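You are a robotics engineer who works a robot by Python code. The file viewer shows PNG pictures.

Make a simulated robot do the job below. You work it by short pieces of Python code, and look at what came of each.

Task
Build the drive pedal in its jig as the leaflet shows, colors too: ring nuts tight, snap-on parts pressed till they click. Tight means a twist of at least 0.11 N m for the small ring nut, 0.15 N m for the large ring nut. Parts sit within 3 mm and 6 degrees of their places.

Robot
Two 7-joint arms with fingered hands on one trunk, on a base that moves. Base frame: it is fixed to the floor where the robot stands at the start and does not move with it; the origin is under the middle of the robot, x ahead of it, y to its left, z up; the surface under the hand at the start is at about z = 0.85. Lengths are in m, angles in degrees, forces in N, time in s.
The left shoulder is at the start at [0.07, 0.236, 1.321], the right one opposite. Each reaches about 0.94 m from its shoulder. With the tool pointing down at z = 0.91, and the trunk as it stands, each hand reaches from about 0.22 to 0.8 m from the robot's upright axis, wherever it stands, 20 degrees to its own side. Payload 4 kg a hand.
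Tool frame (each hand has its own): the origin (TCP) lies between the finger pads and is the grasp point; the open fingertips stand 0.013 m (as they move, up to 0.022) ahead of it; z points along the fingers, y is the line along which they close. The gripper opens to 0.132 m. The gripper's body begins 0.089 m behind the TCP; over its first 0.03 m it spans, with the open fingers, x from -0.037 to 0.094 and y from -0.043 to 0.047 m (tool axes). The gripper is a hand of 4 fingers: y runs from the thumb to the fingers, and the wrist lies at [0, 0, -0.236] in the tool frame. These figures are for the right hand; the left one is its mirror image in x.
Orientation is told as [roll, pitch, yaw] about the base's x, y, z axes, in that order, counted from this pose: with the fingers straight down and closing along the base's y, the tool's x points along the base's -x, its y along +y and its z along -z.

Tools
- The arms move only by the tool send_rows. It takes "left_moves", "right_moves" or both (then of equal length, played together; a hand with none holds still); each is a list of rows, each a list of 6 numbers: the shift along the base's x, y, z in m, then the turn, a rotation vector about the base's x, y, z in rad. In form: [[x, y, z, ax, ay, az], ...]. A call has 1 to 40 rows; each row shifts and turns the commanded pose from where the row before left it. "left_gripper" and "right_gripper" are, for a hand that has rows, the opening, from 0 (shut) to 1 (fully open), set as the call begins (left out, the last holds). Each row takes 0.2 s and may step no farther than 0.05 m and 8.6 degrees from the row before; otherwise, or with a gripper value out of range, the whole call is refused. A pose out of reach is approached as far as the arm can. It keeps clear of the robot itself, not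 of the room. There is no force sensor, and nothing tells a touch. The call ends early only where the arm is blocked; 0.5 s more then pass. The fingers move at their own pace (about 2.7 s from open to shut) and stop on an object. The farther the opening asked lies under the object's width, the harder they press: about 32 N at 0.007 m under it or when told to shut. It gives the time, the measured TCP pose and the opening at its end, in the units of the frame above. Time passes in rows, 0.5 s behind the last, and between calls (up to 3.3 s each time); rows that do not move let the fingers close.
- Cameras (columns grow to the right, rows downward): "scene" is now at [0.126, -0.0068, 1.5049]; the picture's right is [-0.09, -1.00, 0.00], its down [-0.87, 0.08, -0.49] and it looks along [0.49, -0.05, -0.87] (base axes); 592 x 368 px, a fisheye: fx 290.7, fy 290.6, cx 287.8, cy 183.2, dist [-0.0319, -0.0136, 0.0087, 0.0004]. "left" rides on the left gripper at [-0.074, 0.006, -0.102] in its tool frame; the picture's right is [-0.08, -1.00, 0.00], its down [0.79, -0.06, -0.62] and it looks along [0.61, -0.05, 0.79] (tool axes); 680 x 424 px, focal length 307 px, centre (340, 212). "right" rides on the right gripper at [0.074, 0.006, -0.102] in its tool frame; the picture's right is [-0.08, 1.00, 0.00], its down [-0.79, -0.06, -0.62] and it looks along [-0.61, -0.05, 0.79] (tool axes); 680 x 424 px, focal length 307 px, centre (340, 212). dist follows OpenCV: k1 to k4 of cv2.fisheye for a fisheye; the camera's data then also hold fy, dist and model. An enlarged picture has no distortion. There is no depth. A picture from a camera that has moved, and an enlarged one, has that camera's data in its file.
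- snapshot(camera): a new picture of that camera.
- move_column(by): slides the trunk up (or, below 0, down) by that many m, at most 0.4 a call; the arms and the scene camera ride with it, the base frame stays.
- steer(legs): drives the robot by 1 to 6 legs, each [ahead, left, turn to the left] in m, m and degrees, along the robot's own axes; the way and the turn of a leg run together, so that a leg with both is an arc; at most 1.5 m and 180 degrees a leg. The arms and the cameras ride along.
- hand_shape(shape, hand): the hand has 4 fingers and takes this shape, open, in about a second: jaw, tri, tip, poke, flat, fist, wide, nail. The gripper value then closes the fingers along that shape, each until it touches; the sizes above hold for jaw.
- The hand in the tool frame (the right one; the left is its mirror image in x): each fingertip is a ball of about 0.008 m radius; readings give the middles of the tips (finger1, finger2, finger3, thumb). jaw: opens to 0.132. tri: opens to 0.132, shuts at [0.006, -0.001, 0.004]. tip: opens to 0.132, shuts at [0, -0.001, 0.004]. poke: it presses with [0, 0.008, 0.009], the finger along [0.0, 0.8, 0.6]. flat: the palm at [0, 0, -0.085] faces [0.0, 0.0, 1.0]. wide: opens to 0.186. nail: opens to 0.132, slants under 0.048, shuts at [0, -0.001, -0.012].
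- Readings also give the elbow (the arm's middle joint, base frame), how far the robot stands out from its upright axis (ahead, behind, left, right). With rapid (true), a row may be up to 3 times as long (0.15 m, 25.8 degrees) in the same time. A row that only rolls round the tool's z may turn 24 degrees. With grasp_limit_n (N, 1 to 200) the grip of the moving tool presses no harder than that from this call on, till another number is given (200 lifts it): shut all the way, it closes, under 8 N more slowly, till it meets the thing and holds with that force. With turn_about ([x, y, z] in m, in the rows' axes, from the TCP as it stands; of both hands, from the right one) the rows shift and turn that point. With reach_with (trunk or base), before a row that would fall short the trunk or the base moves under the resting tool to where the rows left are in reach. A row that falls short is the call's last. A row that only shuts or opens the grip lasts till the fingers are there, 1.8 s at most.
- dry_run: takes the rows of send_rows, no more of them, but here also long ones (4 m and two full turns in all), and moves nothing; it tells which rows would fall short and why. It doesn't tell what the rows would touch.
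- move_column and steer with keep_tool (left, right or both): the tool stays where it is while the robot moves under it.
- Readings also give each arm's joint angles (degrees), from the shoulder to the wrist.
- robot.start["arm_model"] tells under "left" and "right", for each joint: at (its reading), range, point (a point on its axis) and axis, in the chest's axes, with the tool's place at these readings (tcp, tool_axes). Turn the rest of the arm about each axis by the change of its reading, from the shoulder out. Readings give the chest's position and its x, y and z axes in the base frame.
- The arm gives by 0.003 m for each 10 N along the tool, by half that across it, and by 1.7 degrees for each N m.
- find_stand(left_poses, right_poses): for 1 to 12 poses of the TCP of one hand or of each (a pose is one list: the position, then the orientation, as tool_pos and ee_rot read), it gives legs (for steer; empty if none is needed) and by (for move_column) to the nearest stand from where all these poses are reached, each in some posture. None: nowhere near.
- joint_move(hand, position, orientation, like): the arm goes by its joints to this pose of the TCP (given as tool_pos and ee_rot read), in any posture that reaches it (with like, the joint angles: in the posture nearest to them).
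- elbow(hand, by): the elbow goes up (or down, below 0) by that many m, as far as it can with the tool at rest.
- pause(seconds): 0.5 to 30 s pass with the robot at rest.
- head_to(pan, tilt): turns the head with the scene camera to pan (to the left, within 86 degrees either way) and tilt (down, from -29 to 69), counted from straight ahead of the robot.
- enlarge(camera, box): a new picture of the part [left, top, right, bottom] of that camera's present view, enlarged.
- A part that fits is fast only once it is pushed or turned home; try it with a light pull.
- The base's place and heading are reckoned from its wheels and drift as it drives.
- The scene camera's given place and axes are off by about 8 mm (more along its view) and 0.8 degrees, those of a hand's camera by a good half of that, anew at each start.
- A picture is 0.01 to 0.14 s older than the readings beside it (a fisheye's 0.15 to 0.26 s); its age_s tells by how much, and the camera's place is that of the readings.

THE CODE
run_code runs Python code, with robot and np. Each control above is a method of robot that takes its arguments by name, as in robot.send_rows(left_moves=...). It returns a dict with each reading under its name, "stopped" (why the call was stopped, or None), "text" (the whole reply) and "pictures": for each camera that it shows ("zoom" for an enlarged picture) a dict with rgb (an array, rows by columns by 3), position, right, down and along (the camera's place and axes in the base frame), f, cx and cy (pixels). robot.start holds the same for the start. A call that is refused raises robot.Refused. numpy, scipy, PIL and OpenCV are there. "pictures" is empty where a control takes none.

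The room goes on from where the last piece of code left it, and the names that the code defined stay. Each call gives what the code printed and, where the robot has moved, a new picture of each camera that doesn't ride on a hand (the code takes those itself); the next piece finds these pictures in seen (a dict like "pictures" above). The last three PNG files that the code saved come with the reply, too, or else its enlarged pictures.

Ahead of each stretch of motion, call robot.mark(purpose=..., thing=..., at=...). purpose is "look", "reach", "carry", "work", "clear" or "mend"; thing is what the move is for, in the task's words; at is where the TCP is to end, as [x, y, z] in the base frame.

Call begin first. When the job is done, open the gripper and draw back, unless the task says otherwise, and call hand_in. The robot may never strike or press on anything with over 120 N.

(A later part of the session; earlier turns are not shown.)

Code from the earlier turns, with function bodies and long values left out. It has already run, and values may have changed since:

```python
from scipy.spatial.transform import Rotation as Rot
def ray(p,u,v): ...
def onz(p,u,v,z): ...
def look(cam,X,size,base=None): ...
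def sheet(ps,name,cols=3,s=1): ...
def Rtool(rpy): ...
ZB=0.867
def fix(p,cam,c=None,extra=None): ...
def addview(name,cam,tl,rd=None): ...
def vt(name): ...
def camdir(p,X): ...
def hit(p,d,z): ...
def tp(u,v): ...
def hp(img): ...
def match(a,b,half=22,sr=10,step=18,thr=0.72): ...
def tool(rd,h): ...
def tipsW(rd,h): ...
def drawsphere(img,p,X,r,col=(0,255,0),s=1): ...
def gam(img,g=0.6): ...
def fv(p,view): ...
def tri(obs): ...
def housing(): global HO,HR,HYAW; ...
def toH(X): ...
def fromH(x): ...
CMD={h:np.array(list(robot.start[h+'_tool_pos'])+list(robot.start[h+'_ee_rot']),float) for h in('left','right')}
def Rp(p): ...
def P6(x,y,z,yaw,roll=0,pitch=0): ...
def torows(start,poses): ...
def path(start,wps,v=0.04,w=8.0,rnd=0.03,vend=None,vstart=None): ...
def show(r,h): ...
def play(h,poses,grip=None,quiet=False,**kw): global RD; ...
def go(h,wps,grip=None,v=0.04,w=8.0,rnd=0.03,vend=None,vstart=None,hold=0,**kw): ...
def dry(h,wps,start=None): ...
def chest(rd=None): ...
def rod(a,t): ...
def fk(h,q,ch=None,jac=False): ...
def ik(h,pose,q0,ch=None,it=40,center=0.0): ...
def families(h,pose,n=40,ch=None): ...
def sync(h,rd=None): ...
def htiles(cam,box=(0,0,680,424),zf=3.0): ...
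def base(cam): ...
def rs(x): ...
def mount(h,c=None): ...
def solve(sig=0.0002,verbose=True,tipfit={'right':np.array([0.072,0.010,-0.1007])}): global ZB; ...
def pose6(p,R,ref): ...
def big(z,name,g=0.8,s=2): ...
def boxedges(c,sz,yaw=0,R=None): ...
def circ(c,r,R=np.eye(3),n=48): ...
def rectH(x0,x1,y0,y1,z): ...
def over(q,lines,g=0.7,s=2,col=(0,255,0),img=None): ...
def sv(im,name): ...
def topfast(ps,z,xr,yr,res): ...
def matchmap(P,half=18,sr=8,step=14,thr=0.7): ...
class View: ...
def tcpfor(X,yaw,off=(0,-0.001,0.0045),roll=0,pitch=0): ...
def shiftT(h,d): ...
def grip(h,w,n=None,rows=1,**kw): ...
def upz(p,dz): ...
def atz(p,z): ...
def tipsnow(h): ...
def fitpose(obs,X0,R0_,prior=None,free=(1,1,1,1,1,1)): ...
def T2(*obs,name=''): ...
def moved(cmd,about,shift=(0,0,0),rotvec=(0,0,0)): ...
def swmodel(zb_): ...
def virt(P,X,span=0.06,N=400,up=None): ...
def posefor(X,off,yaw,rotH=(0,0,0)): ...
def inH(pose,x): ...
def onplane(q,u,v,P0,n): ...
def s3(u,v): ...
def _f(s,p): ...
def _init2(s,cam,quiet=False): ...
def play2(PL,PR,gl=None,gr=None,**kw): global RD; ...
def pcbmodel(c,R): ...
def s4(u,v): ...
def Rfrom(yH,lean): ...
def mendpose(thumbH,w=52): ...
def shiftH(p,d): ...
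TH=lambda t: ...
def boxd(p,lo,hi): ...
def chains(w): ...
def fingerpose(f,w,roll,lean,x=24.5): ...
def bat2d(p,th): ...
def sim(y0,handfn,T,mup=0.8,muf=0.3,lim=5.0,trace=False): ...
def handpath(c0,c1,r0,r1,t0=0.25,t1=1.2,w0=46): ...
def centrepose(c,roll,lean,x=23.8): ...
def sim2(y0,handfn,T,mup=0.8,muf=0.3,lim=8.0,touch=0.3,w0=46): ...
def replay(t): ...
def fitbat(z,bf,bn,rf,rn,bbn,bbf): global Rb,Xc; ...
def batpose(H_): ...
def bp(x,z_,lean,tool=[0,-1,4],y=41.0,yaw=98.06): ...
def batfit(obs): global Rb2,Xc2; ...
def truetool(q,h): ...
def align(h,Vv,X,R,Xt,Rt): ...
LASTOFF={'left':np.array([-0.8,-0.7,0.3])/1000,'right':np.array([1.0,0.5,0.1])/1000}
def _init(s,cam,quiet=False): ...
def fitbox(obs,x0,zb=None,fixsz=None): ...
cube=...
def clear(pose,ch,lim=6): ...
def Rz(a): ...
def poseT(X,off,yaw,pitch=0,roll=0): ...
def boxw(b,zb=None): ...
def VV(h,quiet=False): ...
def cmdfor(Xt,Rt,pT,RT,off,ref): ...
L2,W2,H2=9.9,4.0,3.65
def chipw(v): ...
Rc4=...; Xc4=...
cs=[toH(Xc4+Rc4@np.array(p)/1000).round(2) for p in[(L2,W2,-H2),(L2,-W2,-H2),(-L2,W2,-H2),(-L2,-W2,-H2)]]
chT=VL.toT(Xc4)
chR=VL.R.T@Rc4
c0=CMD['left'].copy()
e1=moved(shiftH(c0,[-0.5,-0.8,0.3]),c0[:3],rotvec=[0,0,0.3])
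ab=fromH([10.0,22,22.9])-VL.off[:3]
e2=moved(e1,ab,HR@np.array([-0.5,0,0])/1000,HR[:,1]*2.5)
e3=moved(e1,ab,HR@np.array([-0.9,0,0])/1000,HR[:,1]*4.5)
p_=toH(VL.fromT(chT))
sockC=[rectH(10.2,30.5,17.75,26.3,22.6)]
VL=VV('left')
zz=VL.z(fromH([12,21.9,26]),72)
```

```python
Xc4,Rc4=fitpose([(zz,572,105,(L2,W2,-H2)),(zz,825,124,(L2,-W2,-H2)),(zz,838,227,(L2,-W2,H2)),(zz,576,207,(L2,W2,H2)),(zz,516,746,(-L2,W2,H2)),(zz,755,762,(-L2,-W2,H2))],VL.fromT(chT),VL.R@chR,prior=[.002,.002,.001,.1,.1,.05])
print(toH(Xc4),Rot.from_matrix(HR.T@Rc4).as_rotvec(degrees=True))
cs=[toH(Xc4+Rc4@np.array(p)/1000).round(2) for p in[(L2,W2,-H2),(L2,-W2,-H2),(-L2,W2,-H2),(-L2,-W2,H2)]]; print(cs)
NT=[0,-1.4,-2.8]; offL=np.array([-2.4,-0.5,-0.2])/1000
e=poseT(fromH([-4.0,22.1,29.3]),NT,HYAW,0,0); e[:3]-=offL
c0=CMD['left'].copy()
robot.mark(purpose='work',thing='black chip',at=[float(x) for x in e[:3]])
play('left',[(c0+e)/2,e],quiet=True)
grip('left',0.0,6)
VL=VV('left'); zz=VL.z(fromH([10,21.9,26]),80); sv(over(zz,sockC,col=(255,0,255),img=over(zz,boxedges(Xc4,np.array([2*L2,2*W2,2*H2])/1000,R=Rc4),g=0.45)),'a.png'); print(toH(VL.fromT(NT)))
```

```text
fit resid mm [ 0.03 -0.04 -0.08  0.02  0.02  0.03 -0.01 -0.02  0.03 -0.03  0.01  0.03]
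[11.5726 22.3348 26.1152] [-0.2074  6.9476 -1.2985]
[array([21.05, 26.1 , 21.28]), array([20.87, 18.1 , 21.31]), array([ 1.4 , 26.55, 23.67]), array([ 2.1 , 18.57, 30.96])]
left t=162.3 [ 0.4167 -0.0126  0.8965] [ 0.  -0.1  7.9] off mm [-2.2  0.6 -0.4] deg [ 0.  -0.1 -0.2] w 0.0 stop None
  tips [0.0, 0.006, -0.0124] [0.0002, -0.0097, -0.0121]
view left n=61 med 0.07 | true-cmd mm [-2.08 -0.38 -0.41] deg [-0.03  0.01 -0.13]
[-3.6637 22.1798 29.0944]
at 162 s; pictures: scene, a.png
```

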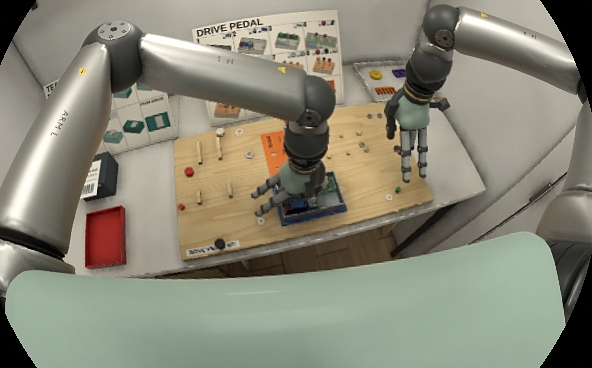

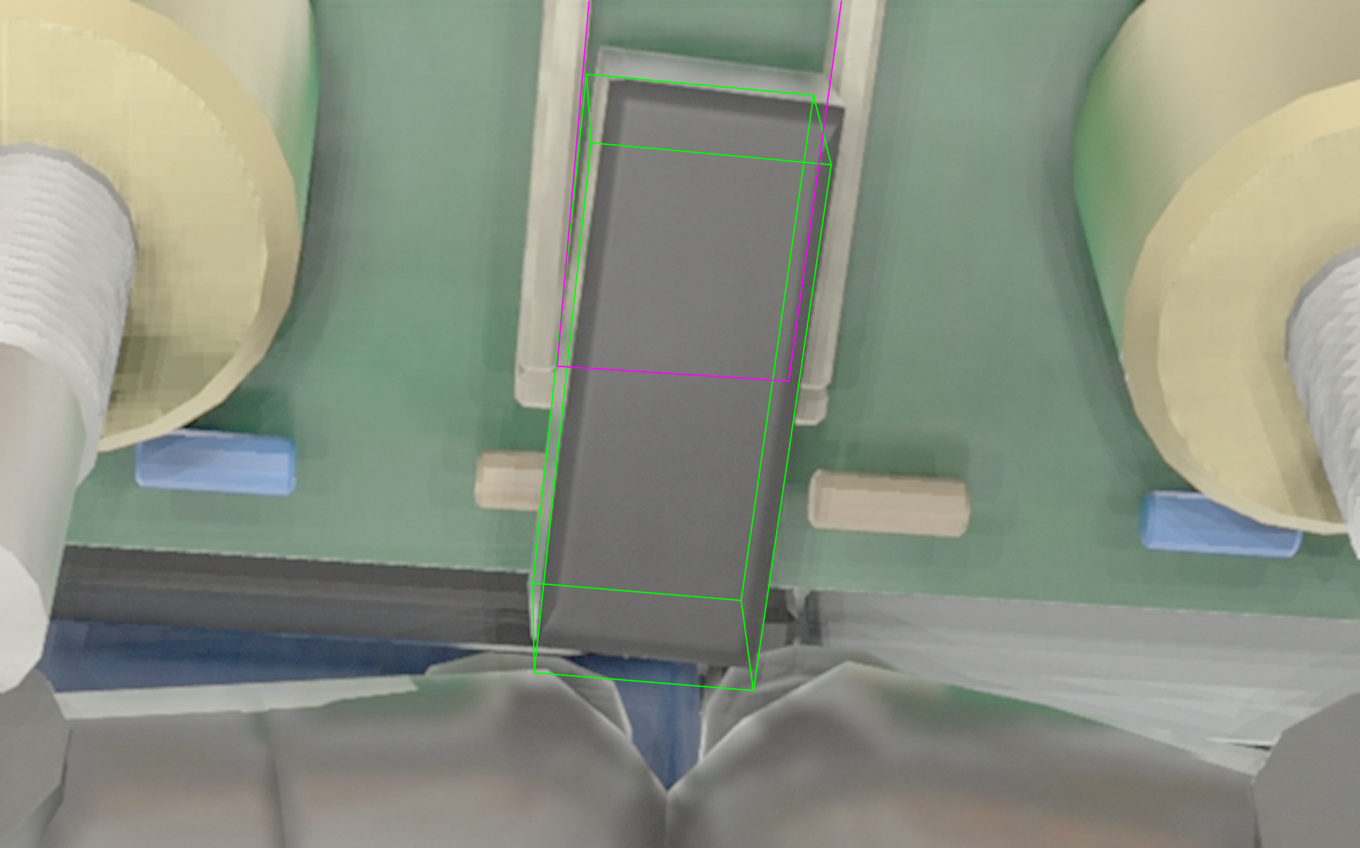

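```python
ps=[]
for x,z_,pt in[(-1.8,29,-2),(0.2,28.7,-7),(2.2,28.3,-12),(3.8,27.9,-16),(5.0,27.6,-18),(5.8,27.5,-18)]:
    p=poseT(fromH([x,22.05,z_]),NT,HYAW,pt,0); p[:3]-=offL; ps.append(p)
robot.mark(purpose='work',thing='black chip',at=[float(x) for x in ps[-1][:3]])
play('left',ps+[ps[-1]])
VL=VV('left'); zz=VL.z(fromH([17,21.9,25]),80); 
seatC=boxedges(fromH([20.3,22,19.3+3.65]),np.array([2*L2,2*W2,2*H2])/1000,R=HR)
sv(over(zz,sockC,col=(255,0,255),img=over(zz,seatC,g=0.45)),'a.png'); print(toH(VL.fromT(NT)))
VR=View('right'); zr=VR.z(fromH([18,21.9,26]),72); sv(over(zr,seatC,g=0.5),'b.png')
```

```text
left t=164.1 [ 0.4273 -0.0107  0.8949] [  0.1 -18.1   7.8] off mm [-2.1  1.  -0.3] deg [ 0.1 -0.1 -0.3] w 0.0 stop None
view left n=80 med 0.07 | true-cmd mm [-2.23 -0.21 -0.84] deg [ 0.14  0.02 -0.23]
[ 6.0012 22.3095 26.857 ]
view right n=756 med 0.10 | true-cmd mm [ 0.67  0.86 -0.07] deg [ 0.12 -0.28  0.1 ]
at 164 s; pictures: scene, a.png, b.png
```

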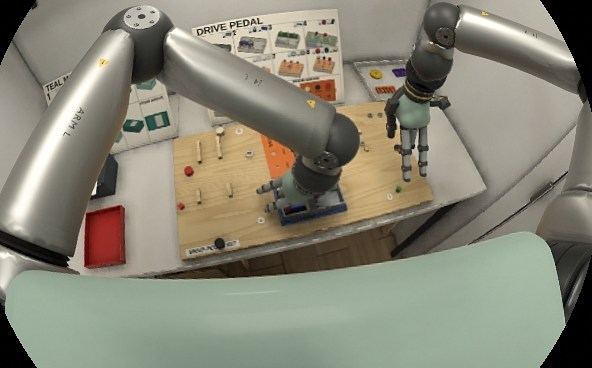

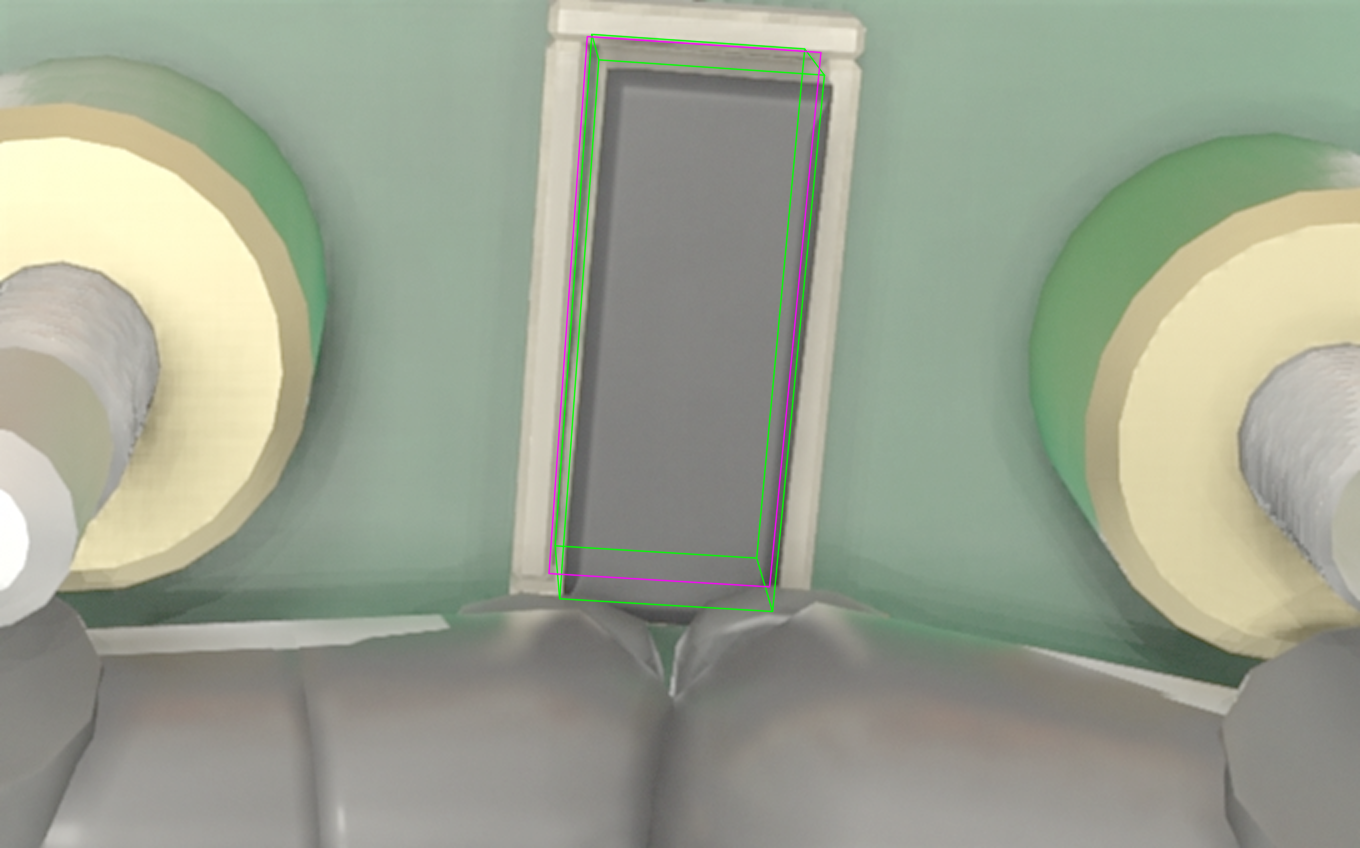

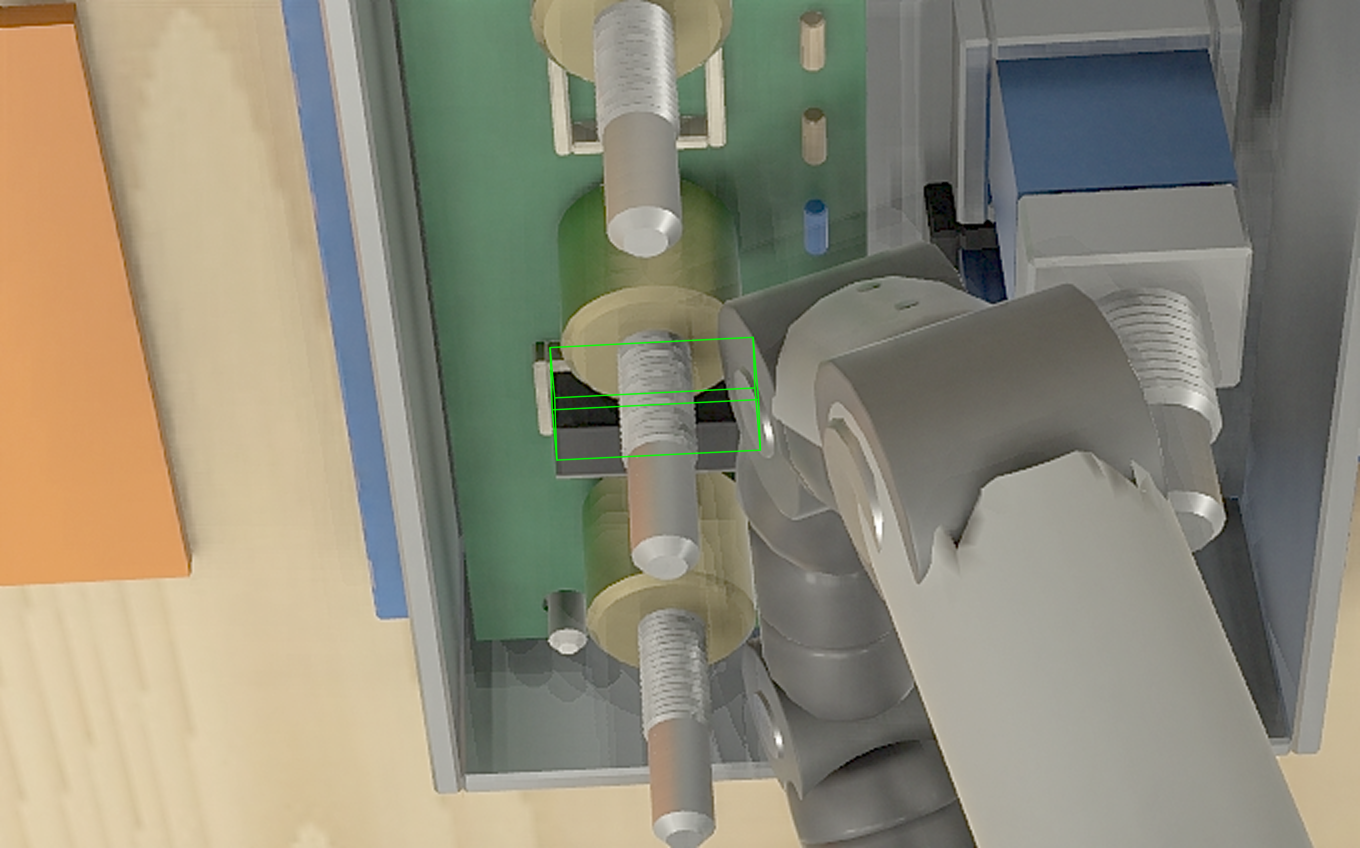

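```python
c0=CMD['left'].copy()
Xq=np.array([cube[0],cube[1],ZB]); pickq=poseT(Xq,[0,-1.2,14.8],cube[2]-90)
robot.mark(purpose='clear',thing='black chip',at=[float(x) for x in fromH([0,22,70])])
u1=poseT(fromH([2.0,22.05,34]),NT,HYAW,-10,0); u1[:3]-=offL; u2=poseT(fromH([0,24,70]),NT,HYAW,0,0)
ps=path(c0,[u1,u2,atz(pickq,0.935)],0.04,8,0.02,vstart=0.006)
k=int(np.argmax([p[2]>0.925 for p in ps]))
robot.mark(purpose='reach',thing='red cube',at=[float(x) for x in pickq[:3]])
play('left',ps,quiet=True)
RD=robot.hand_shape(shape='tip',hand='left')
c1=CMD['left'].copy(); hov=upz(pickq,0.016)
play('left',[c1+(hov-c1)*a for a in np.linspace(0,1,12)[1:]**2.2],grip=0.019,grasp_limit_n=200); print(RD['left_fingertips'])
LASTOFF['left']=np.array([0,-1.3,0.4])/1000
VL=VV('left'); za=VL.z(Xq+[0,0,0.008],100); sv(over(za,boxw(cube),g=0.8),'a.png')
VR=View('right'); zr=VR.z(fromH([18,21.9,26]),72); sv(over(zr,seatC,g=0.5),'b.png')
```

```text
left t=173.4 [0.4242 0.2814 0.9006] [ -0.1  -0.1 -41.4] off mm [-2.9  1.9 -0.4] deg [-0.1 -0.1  0.1] w 0.0192 stop None
[[-0.0232, 0.098, -0.0084], [0.0001, 0.0169, 0.0059], [0.0231, 0.1026, -0.0119], [-0.0003, -0.0198, 0.003]]
view left n=129 med 0.08 | true-cmd mm [-0.67 -0.55 -0.16] deg [-0.12 -0.02  0.13]
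view right n=1017 med 0.10 | true-cmd mm [0.77 1.7  0.13] deg [ 0.13 -0.23  0.08]
at 173 s; pictures: scene, a.png, b.png
```

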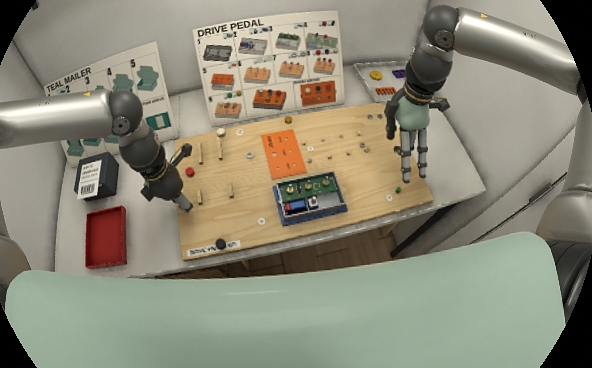

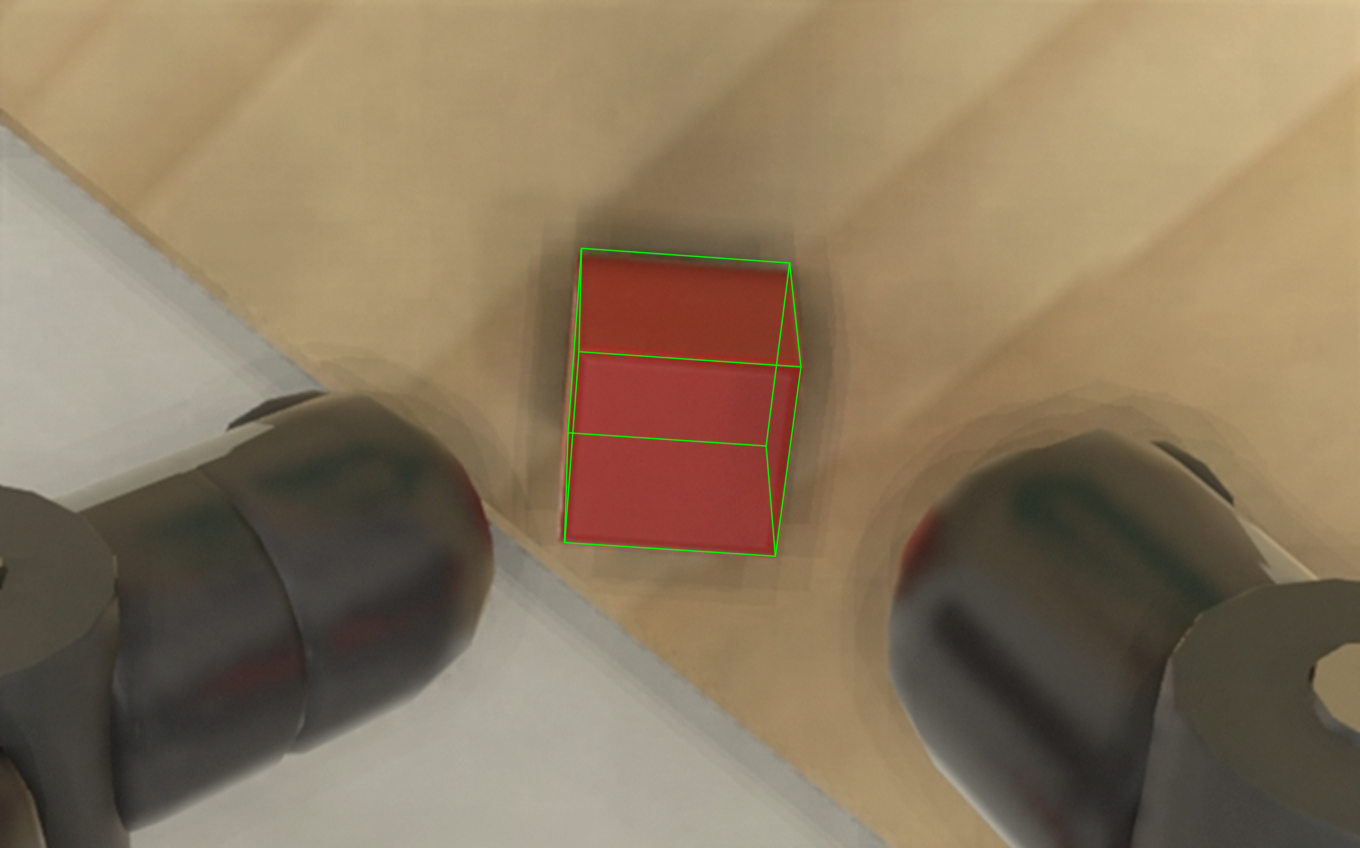

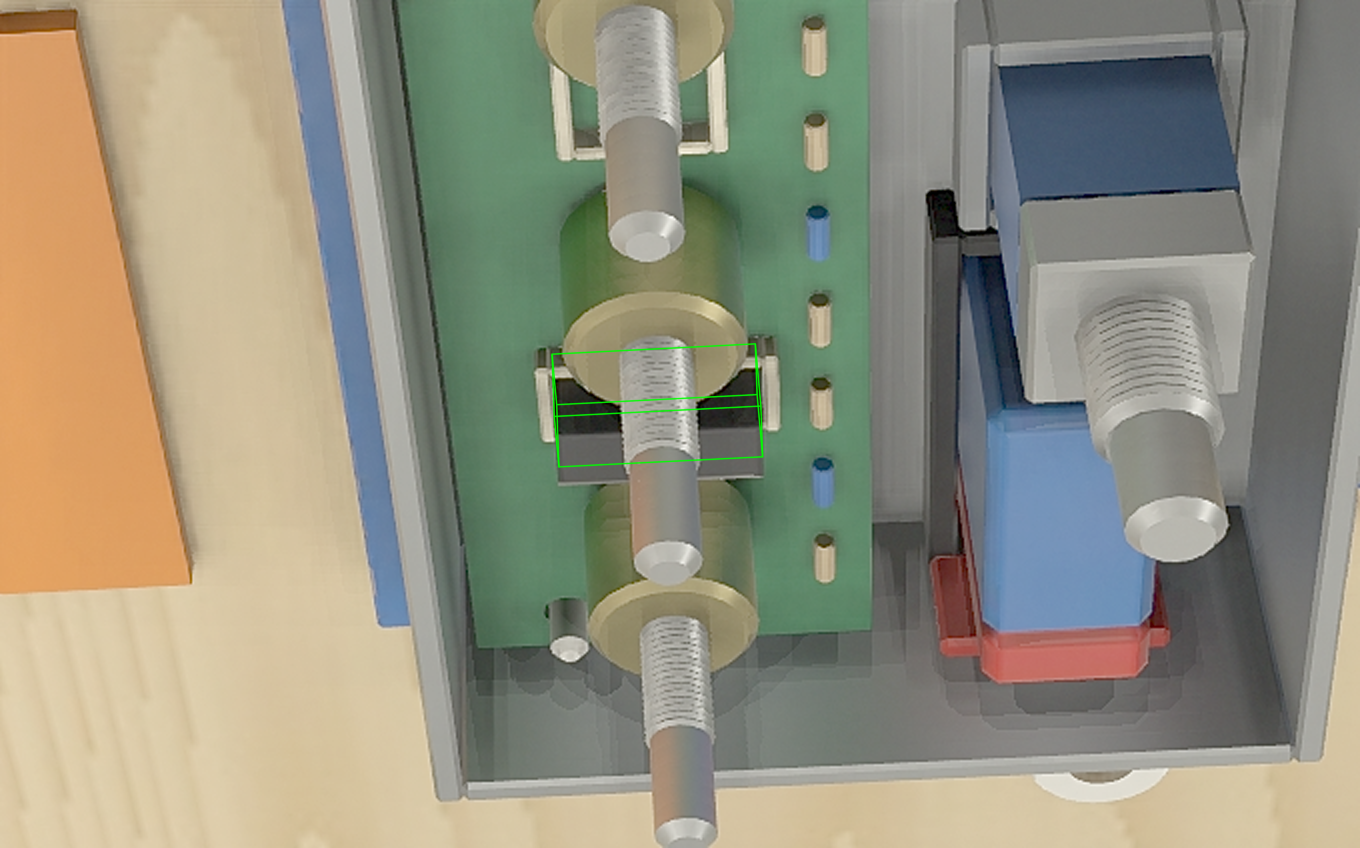

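```python
cq=fitbox([(za,577/2,352/2,(1,1,1)),(za,803/2,367/2,(1,-1,1)),(za,777/2,556/2,(-1,-1,1)),(za,560/2,543/2,(-1,1,1)),(za,579/2,252/2,(1,1,0)),(za,791/2,268/2,(1,-1,0))],[cube[0],cube[1],cube[2]-90,11.9,11.9,11.9])
Xq=np.array([cq[0],cq[1],ZB]); pickq=poseT(Xq,[0,-1.3,14.4],cq[2]); pickq[:3]-=VL.off[:3]
play('left',[upz(pickq,0.009),upz(pickq,0.003),pickq,pickq],grip=0.0158,quiet=True)
VL=VV('left'); print(VL.toT(Xq))
grip('left',0.0,8)
VL=VV('left'); print(VL.toT(Xq)); za=VL.z(Xq+[0,0,0.008],100); sv(over(za,boxw(cq),g=0.8),'a.png')
```

```text
[  0.4261   0.2788 -41.7029  11.8677  11.9088  11.2286] res [-0.05 -0.03 -0.02  0.03 -0.03  0.04  0.07 -0.04 -0.02  0.01  0.04 -0.01]
view left n=103 med 0.08 | true-cmd mm [-0.78 -0.77  0.3 ] deg [-0.14 -0.07 -0.22]
[ 0.0831 -1.0295 14.8601]
left t=175.7 [0.4239 0.2819 0.8841] [ -0.1  -0.1 -41.9] off mm [-3.7  1.6 -0.6] deg [-0.1 -0.1 -0.2] w 0.0083 stop None
  tips [0.0002, 0.0106, 0.0052] [0.0008, -0.013, 0.0031]
view left n=102 med 0.09 | true-cmd mm [-0.96 -0.04 -0.16] deg [-0.15 -0.04 -0.2 ]
[-0.5547 -1.4513 14.4066]
at 176 s; pictures: scene, a.png
```

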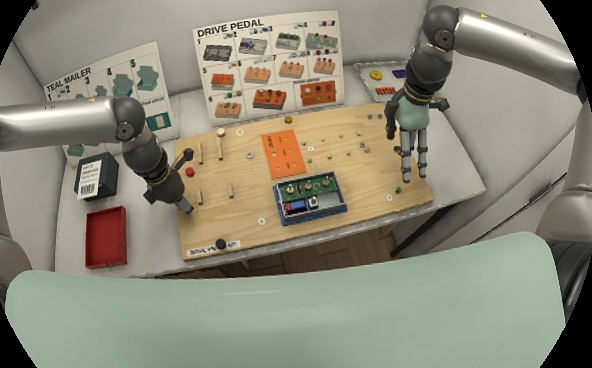

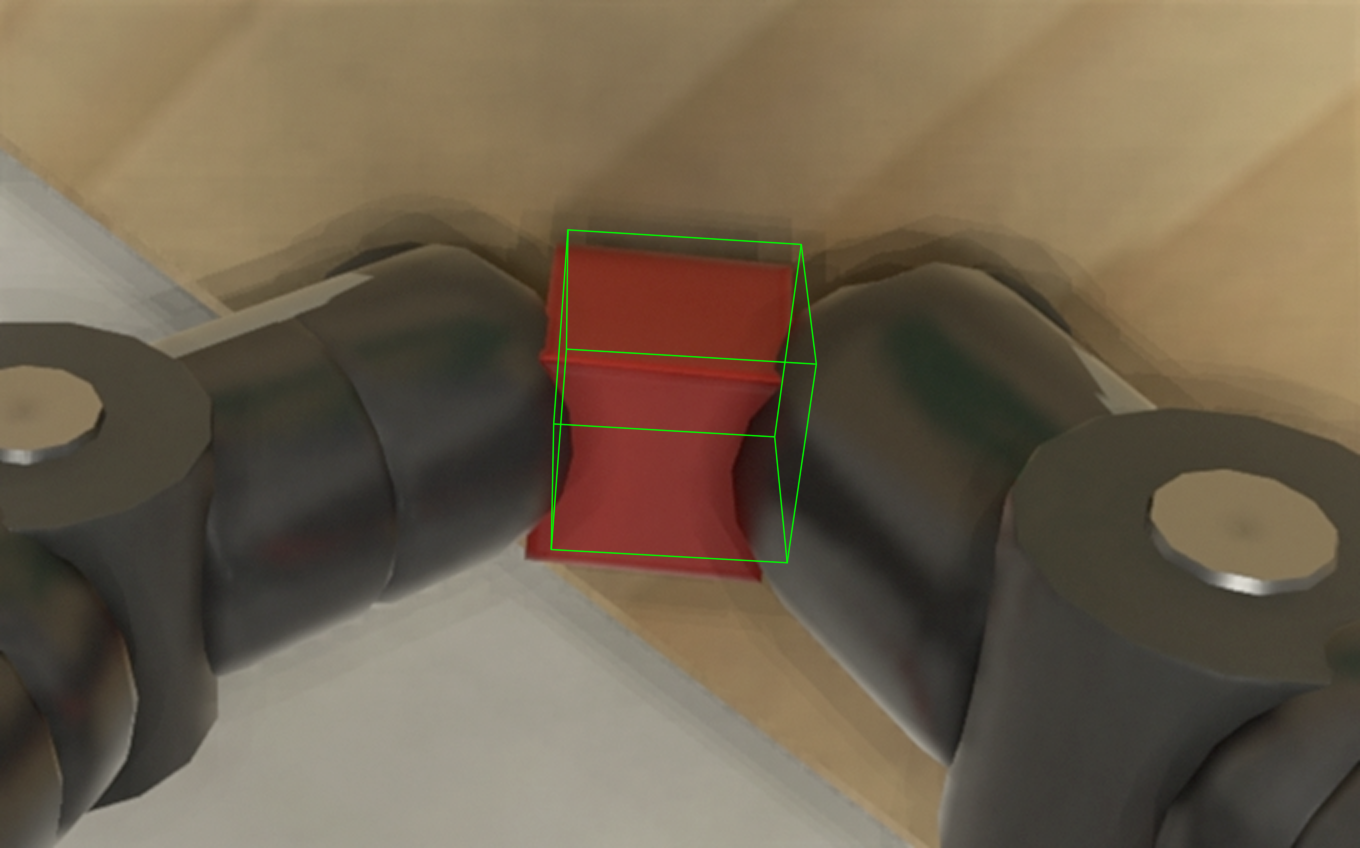

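```python
c0=CMD['left'].copy()
qT=np.array([-0.1,-0.6,8.7]); 
offL=np.array([-1.2,-0.8,0.0])/1000
e=posefor(fromH([19.6,-21.9,31.5+5.7]),qT,HYAW-90,[0,-10,0]); e[:3]-=offL
robot.mark(purpose='carry',thing='red cube',at=[float(x) for x in e[:3]])
go('left',[atz(c0,0.955),atz(shiftH(e,[-3,0,0]),0.955),e],v=0.04,rnd=0.02,vstart=0.008,vend=0.006,hold=1); print(RD['left_fingertips'])
LASTOFF['left']=offL.copy()
VL=VV('left'); VR=View('right')
Xq=VL.fromT(qT); print(toH(Xq))
za=VL.z(Xq+[0,0,-0.006],90); big(za,'a.png',0.6)
zr=VR.z(Xq+[0,0,-0.005],72); big(zr,'b.png',0.6)
```

```text
left t=179.5 [ 0.4438 -0.0546  0.9155] [  9.9  -0.3 -82.1] off mm [-2.7 -0.  -0.5] deg [-0.1 -0.3 -0.2] w 0.0077 stop None
[[-0.0233, 0.0853, 0.0003], [0.0002, 0.0106, 0.0052], [0.0232, 0.0799, 0.0033], [0.0008, -0.013, 0.0031]]
view left n=215 med 0.10 | true-cmd mm [-1.47 -0.12  0.13] deg [-0.14 -0.2  -0.18]
view right n=668 med 0.10 | true-cmd mm [ 0.6   0.77 -0.03] deg [ 0.11 -0.28  0.08]
[ 19.409  -21.2216  37.3294]
at 179 s; pictures: scene, a.png, b.png
```

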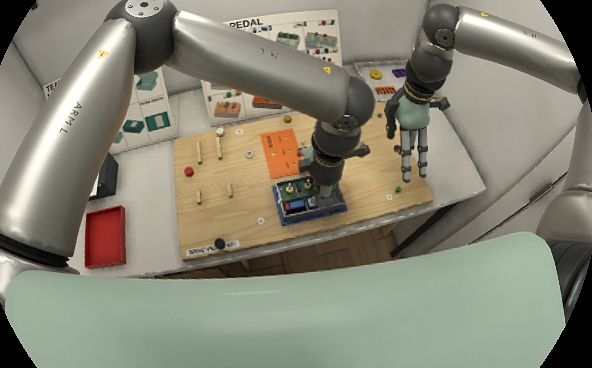

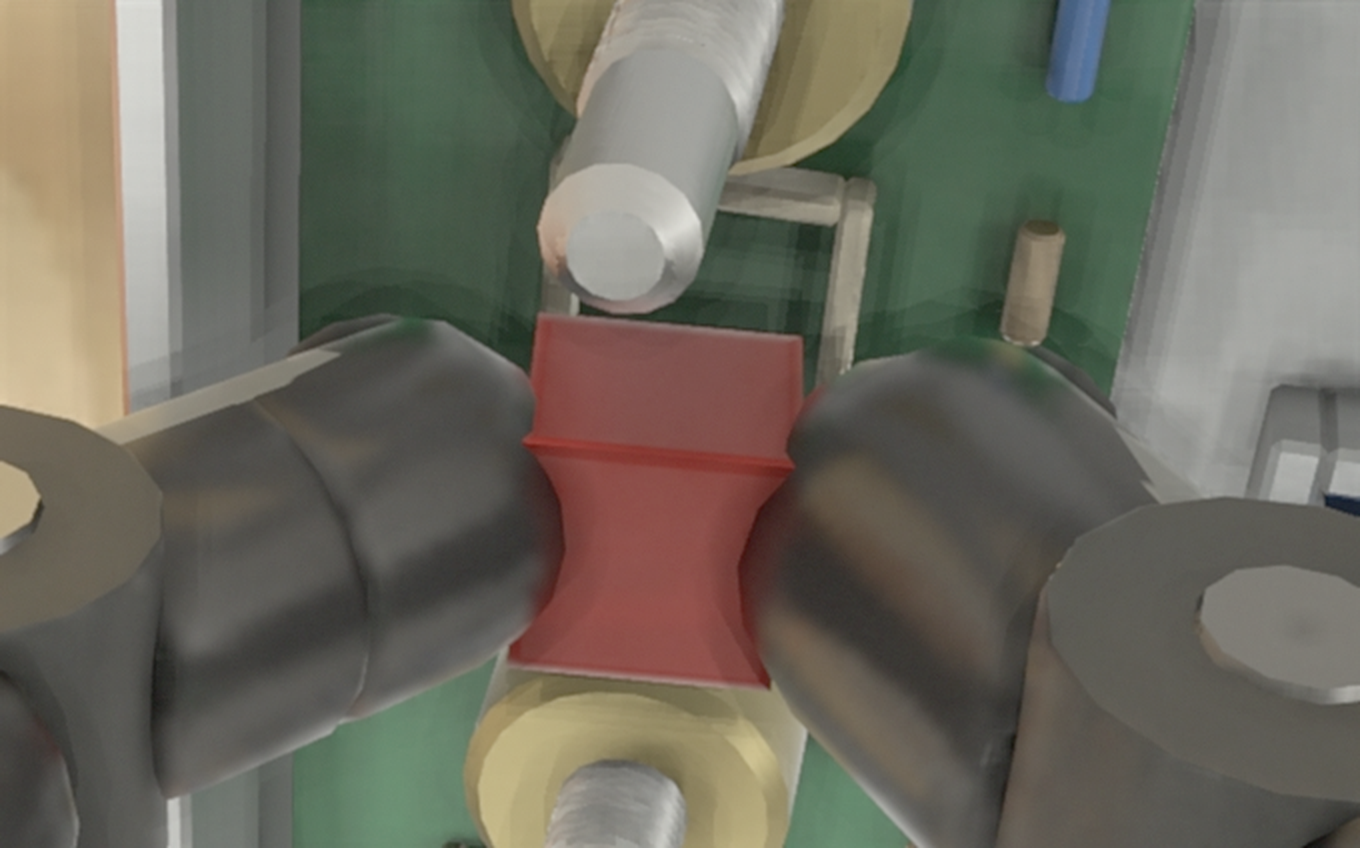

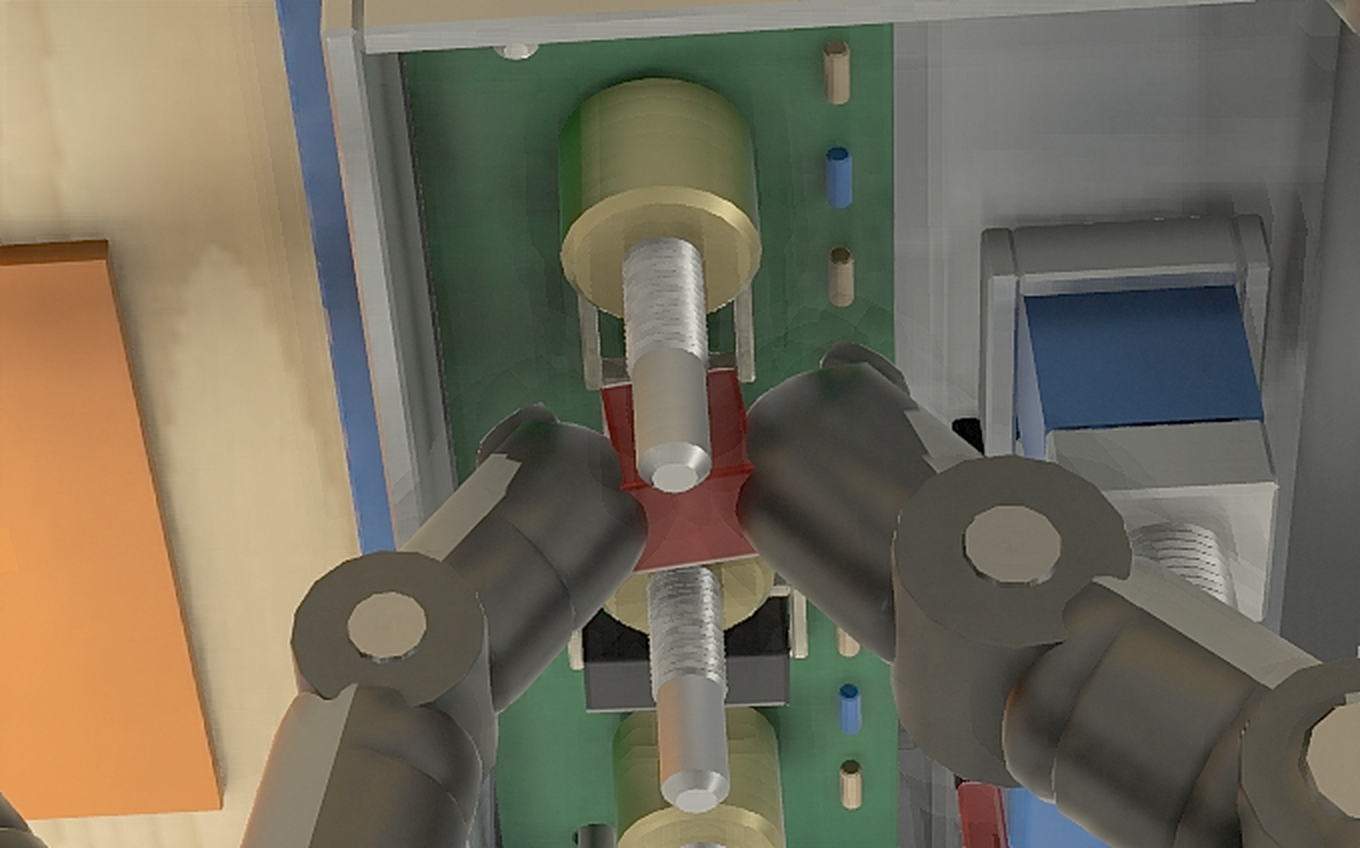

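```python
A,Bq=5.95,5.75
Xq,Rq=fitpose([(za,540,314,(A,-A,-Bq)),(za,803,336,(-A,-A,-Bq)),(za,523,440,(A,-A,Bq)),(za,797,466,(-A,-A,Bq)),(za,508,664,(A,A,Bq)),(za,771,690,(-A,A,Bq)),
  (zr,602,387,(A,-A,-Bq)),(zr,737,368,(-A,-A,-Bq)),(zr,621,488,(A,-A,Bq)),(zr,754,467,(-A,-A,Bq)),(zr,633,573,(A,A,Bq)),(zr,761,555,(-A,A,Bq))],Xq,HR)
print(toH(Xq),Rot.from_matrix(HR.T@Rq).as_rotvec(degrees=True),VL.toT(Xq))
print('left',[toH(onz(za,u/2,v/2,ZB+0.0226)).round(2)[:2] for u,v in[(877,190),(838,223),(720,211),(853,365),(822,365),(543,300),(574,300)]])
print('right',[toH(onz(zr,u/2,v/2,ZB+0.0226)).round(2)[:2] for u,v in[(585,389),(756,381),(598,320),(735,310)]])
print(clear(VL.pose,chains(11.9)))
```

```text
fit resid mm [ 0.14 -0.11  0.01 -0.09 -0.13  0.08  0.11  0.01  0.04  0.23  0.09  0.11 -0.09 -0.22 -0.12 -0.24 -0.2  -0.1   0.28  0.   -0.41  0.26  0.24  0.14]
[ 19.5364 -21.2712  37.8978] [ 0.9504 -5.6883  1.0327] [-0.1512 -0.377   8.162 ]
left [array([ 12.18, -30.39]), array([ 13.78, -28.38]), array([ 19.46, -28.09]), array([ 12.09, -20.84]), array([ 13.6 , -20.58]), array([ 27.7 , -21.84]), array([ 26.16, -22.1 ])]
right [array([ 27.95, -14.62]), array([ 12.28, -14.47]), array([ 26.24, -23.96]), array([ 13.9, -24.3])]
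{'wallF': 5.4, 'plunger': 5.4}
at 179 s; pictures: none, as the robot has not moved
```

```python
qT=VL.toT(Xq); qR=VL.R.T@Rq
Rt=HR@Rot.from_euler('y',-6.5,degrees=True).as_matrix(); Xt=fromH([20.0,-22.0,23.7])+Rt@[0,0,Bq/1000]
e=align('left',VL,Xq,Rq,Xt,Rt); c0=CMD['left'].copy()
pp=e.copy(); pp[:3]+=VL.off[:3]; print(clear(pp,chains(11.9)))
robot.mark(purpose='carry',thing='red cube',at=[float(x) for x in e[:3]])
play('left',[upz(e,0.005),upz(e,0.002),e,e])
VL=VV('left'); VR=View('right')
def cubew(X,R): return boxedges(X,np.array([2*A,2*A,2*Bq])/1000,R=R)
Xq=VL.fromT(qT); Rq=VL.R@qR; print(toH(Xq-Rq@[0,0,Bq/1000]),Rot.from_matrix(HR.T@Rq).as_rotvec(degrees=True))
sockQ=[rectH(13.75,26.25,-28.25,-15.75,22.6)]
za=VL.z(Xq+[0,0,-0.004],72); sv(over(za,sockQ,col=(255,0,255),img=over(za,cubew(Xq,Rq),g=0.6)),'a.png')
zr=VR.z(Xq,72); sv(over(zr,sockQ,col=(255,0,255),img=over(zr,cubew(Xq,Rq),g=0.6)),'b.png')
```

```text
{'wallF': 0.6, 'sw': 5.6, 'plunger': 3.6, 'pcb': 1.7, 'frQ': 3.2, 'comp': -0.3}
left t=180.6 [ 0.444  -0.0558  0.9075] [ 10.7  -0.9 -83.1] off mm [-2.3 -0.6 -0. ] deg [-0.1 -0.  -0.1] w 0.0077 stop None
view left n=206 med 0.12 | true-cmd mm [-1.06 -0.19 -0.14] deg [-0.15  0.02 -0.07]
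view right n=636 med 0.10 | true-cmd mm [ 0.67  0.71 -0.08] deg [ 0.11 -0.28  0.09]
[ 20.395  -22.0721  23.4229] [ 0.2258 -6.4861  0.1003]
at 181 s; pictures: scene, a.png, b.png
```

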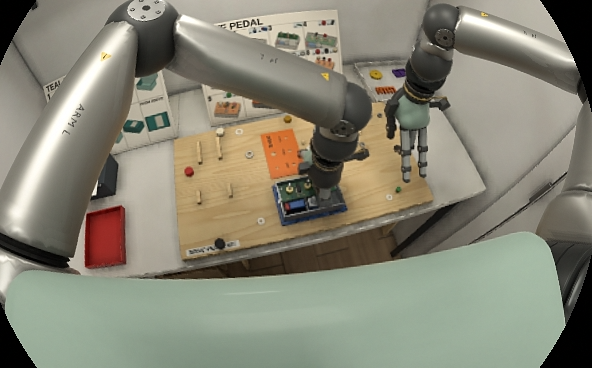

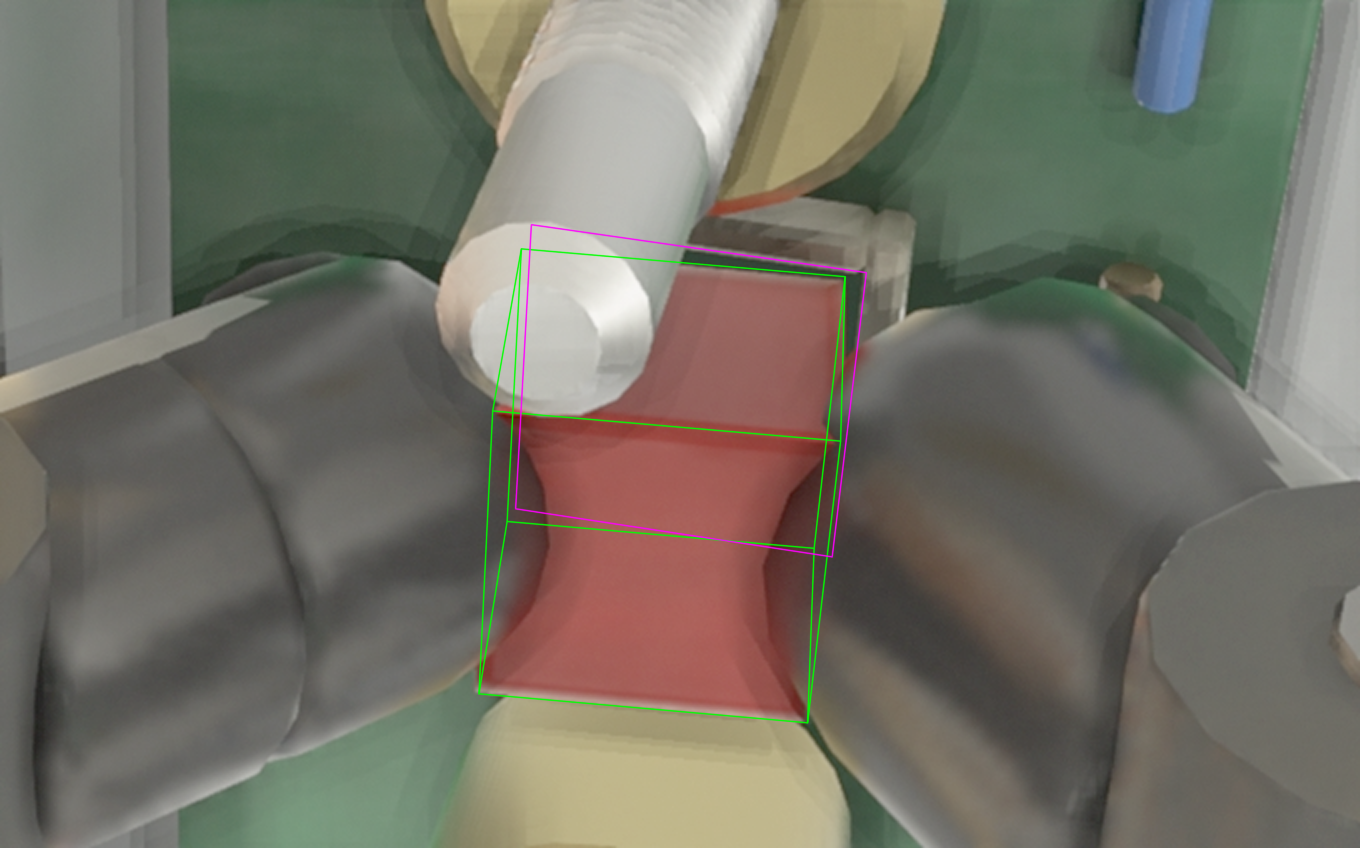

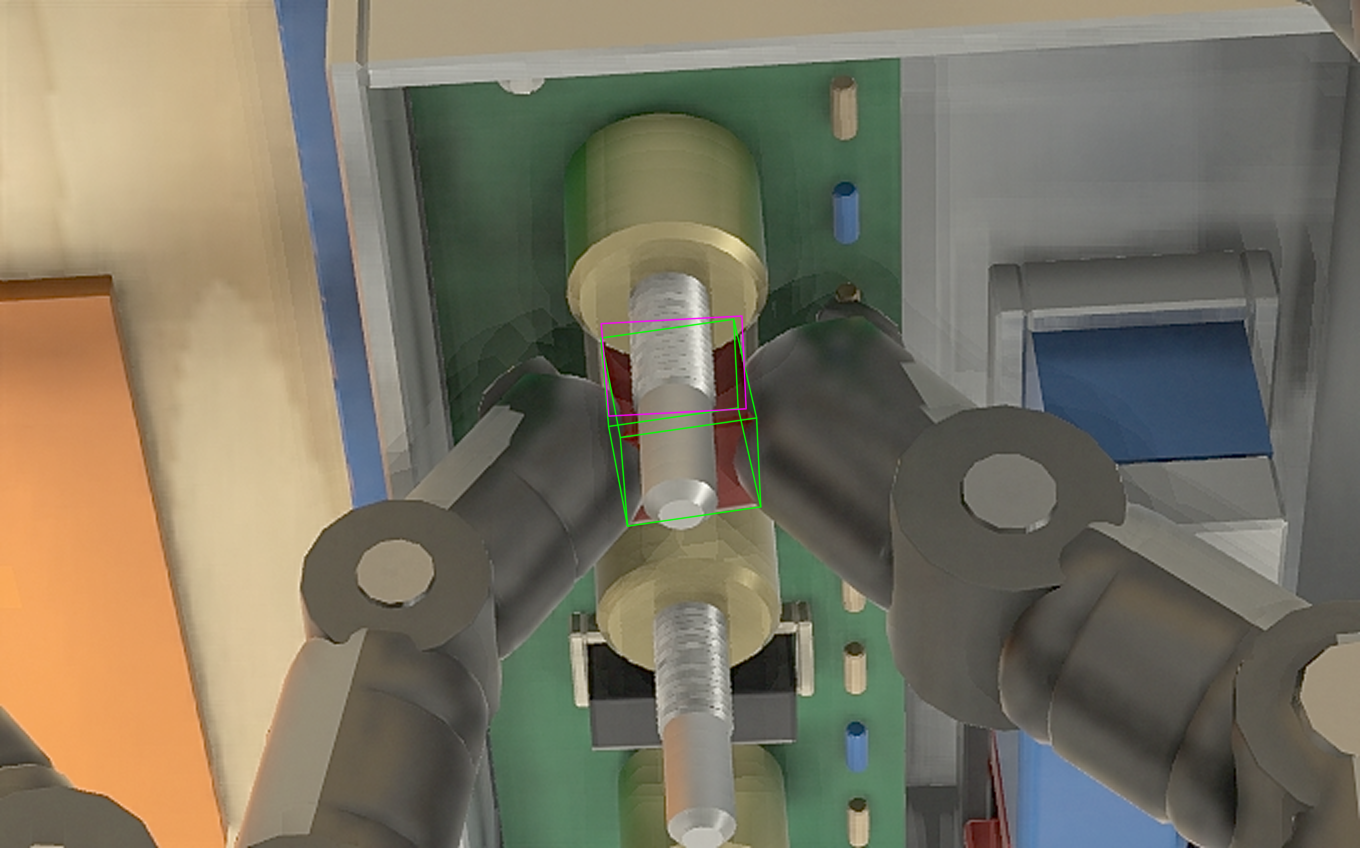

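```python
c0=CMD['left'].copy(); e=shiftH(c0,[-0.45,-0.05,-1.5])
robot.mark(purpose='carry',thing='red cube',at=[float(x) for x in e[:3]])
play('left',[shiftH(c0,[-0.45,-0.05,-0.2]),e,e])
VL=VV('left')
Xq=VL.fromT(qT); Rq=VL.R@qR; print(toH(Xq-Rq@[0,0,Bq/1000]),Rot.from_matrix(HR.T@Rq).as_rotvec(degrees=True))
za=VL.z(Xq+[0,0,-0.004],72); sv(over(za,sockQ,col=(255,0,255),img=over(za,cubew(Xq,Rq),g=0.6)),'a.png')
```

```text
left t=181.4 [ 0.4435 -0.0557  0.907 ] [ 10.7  -0.9 -83.1] off mm [-2.3 -0.4  1. ] deg [-0.1 -0.  -0.1] w 0.0077 stop None
view left n=216 med 0.11 | true-cmd mm [-1.33  0.1   0.89] deg [-0.14  0.01 -0.07]
[ 19.722  -21.8037  22.9603] [ 0.2175 -6.5024  0.0961]
at 181 s; pictures: scene, a.png
```

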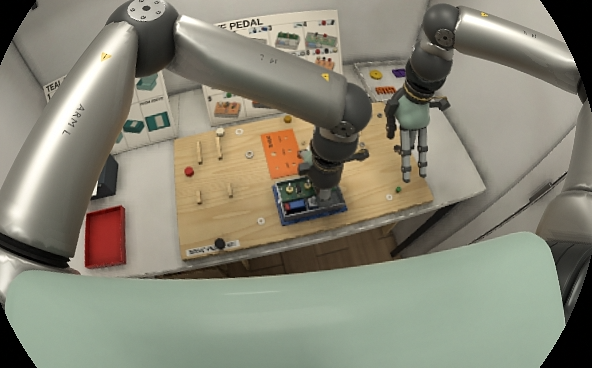

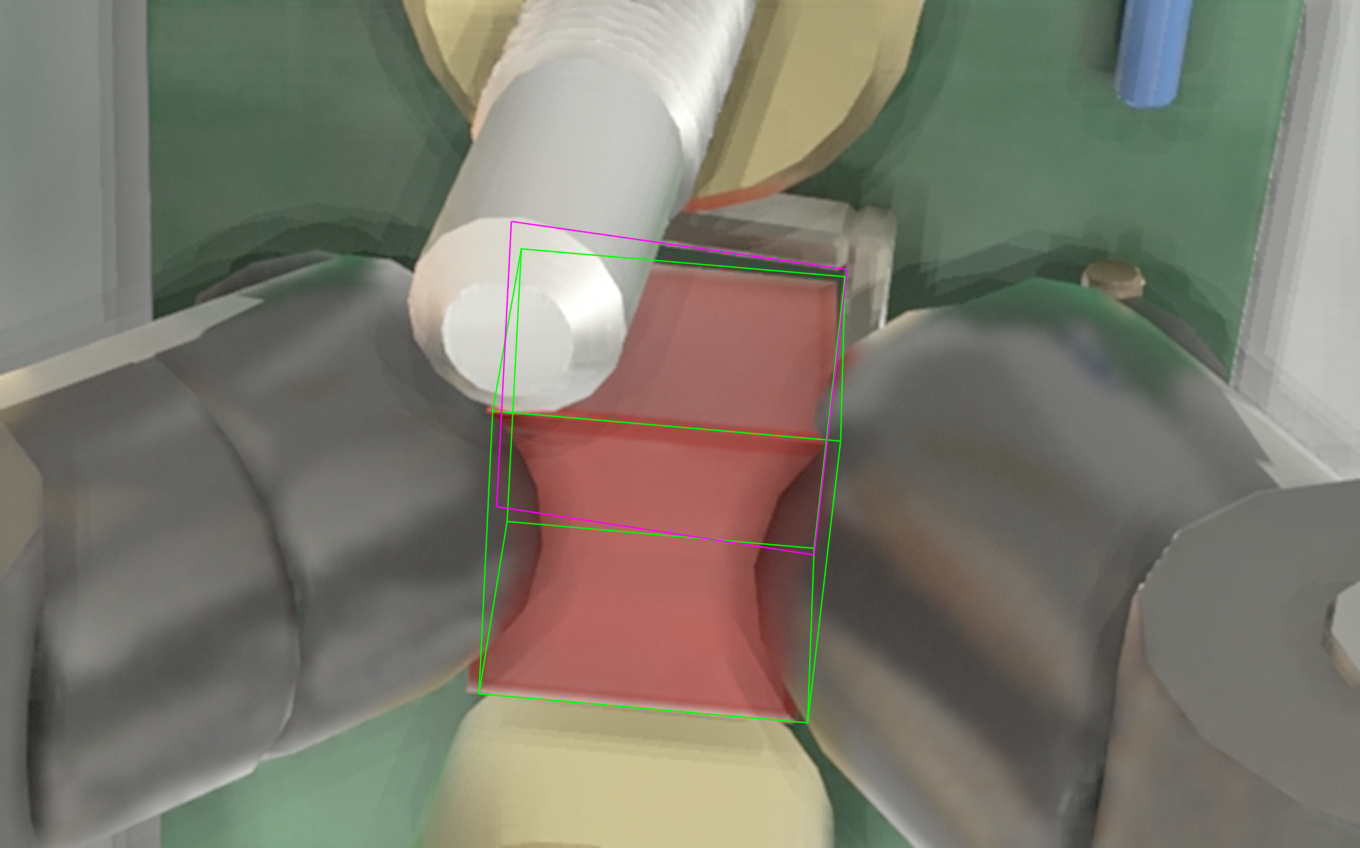

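```python
c0=CMD['left'].copy(); e=shiftH(c0,[0.0,-0.3,0.8])
play('left',[upz(e,0.0004),e,e])
VL=VV('left')
Xq=VL.fromT(qT); Rq=VL.R@qR; p_=toH(Xq-Rq@[0,0,Bq/1000]); print(p_)
za=VL.z(Xq+[0,0,-0.004],72); sv(over(za,sockQ,col=(255,0,255),img=over(za,cubew(Xq,Rq),g=0.6)),'a.png')
```

```text
left t=182.1 [ 0.4435 -0.0555  0.9071] [ 10.7  -0.8 -83.1] off mm [-2.4  0.1  0.3] deg [-0.1  0.1 -0.1] w 0.0077 stop None
view left n=192 med 0.13 | true-cmd mm [-1.24  0.47  0.17] deg [-0.16  0.05 -0.08]
[ 19.8491 -21.7362  23.0352]
at 182 s; pictures: scene, a.png
```

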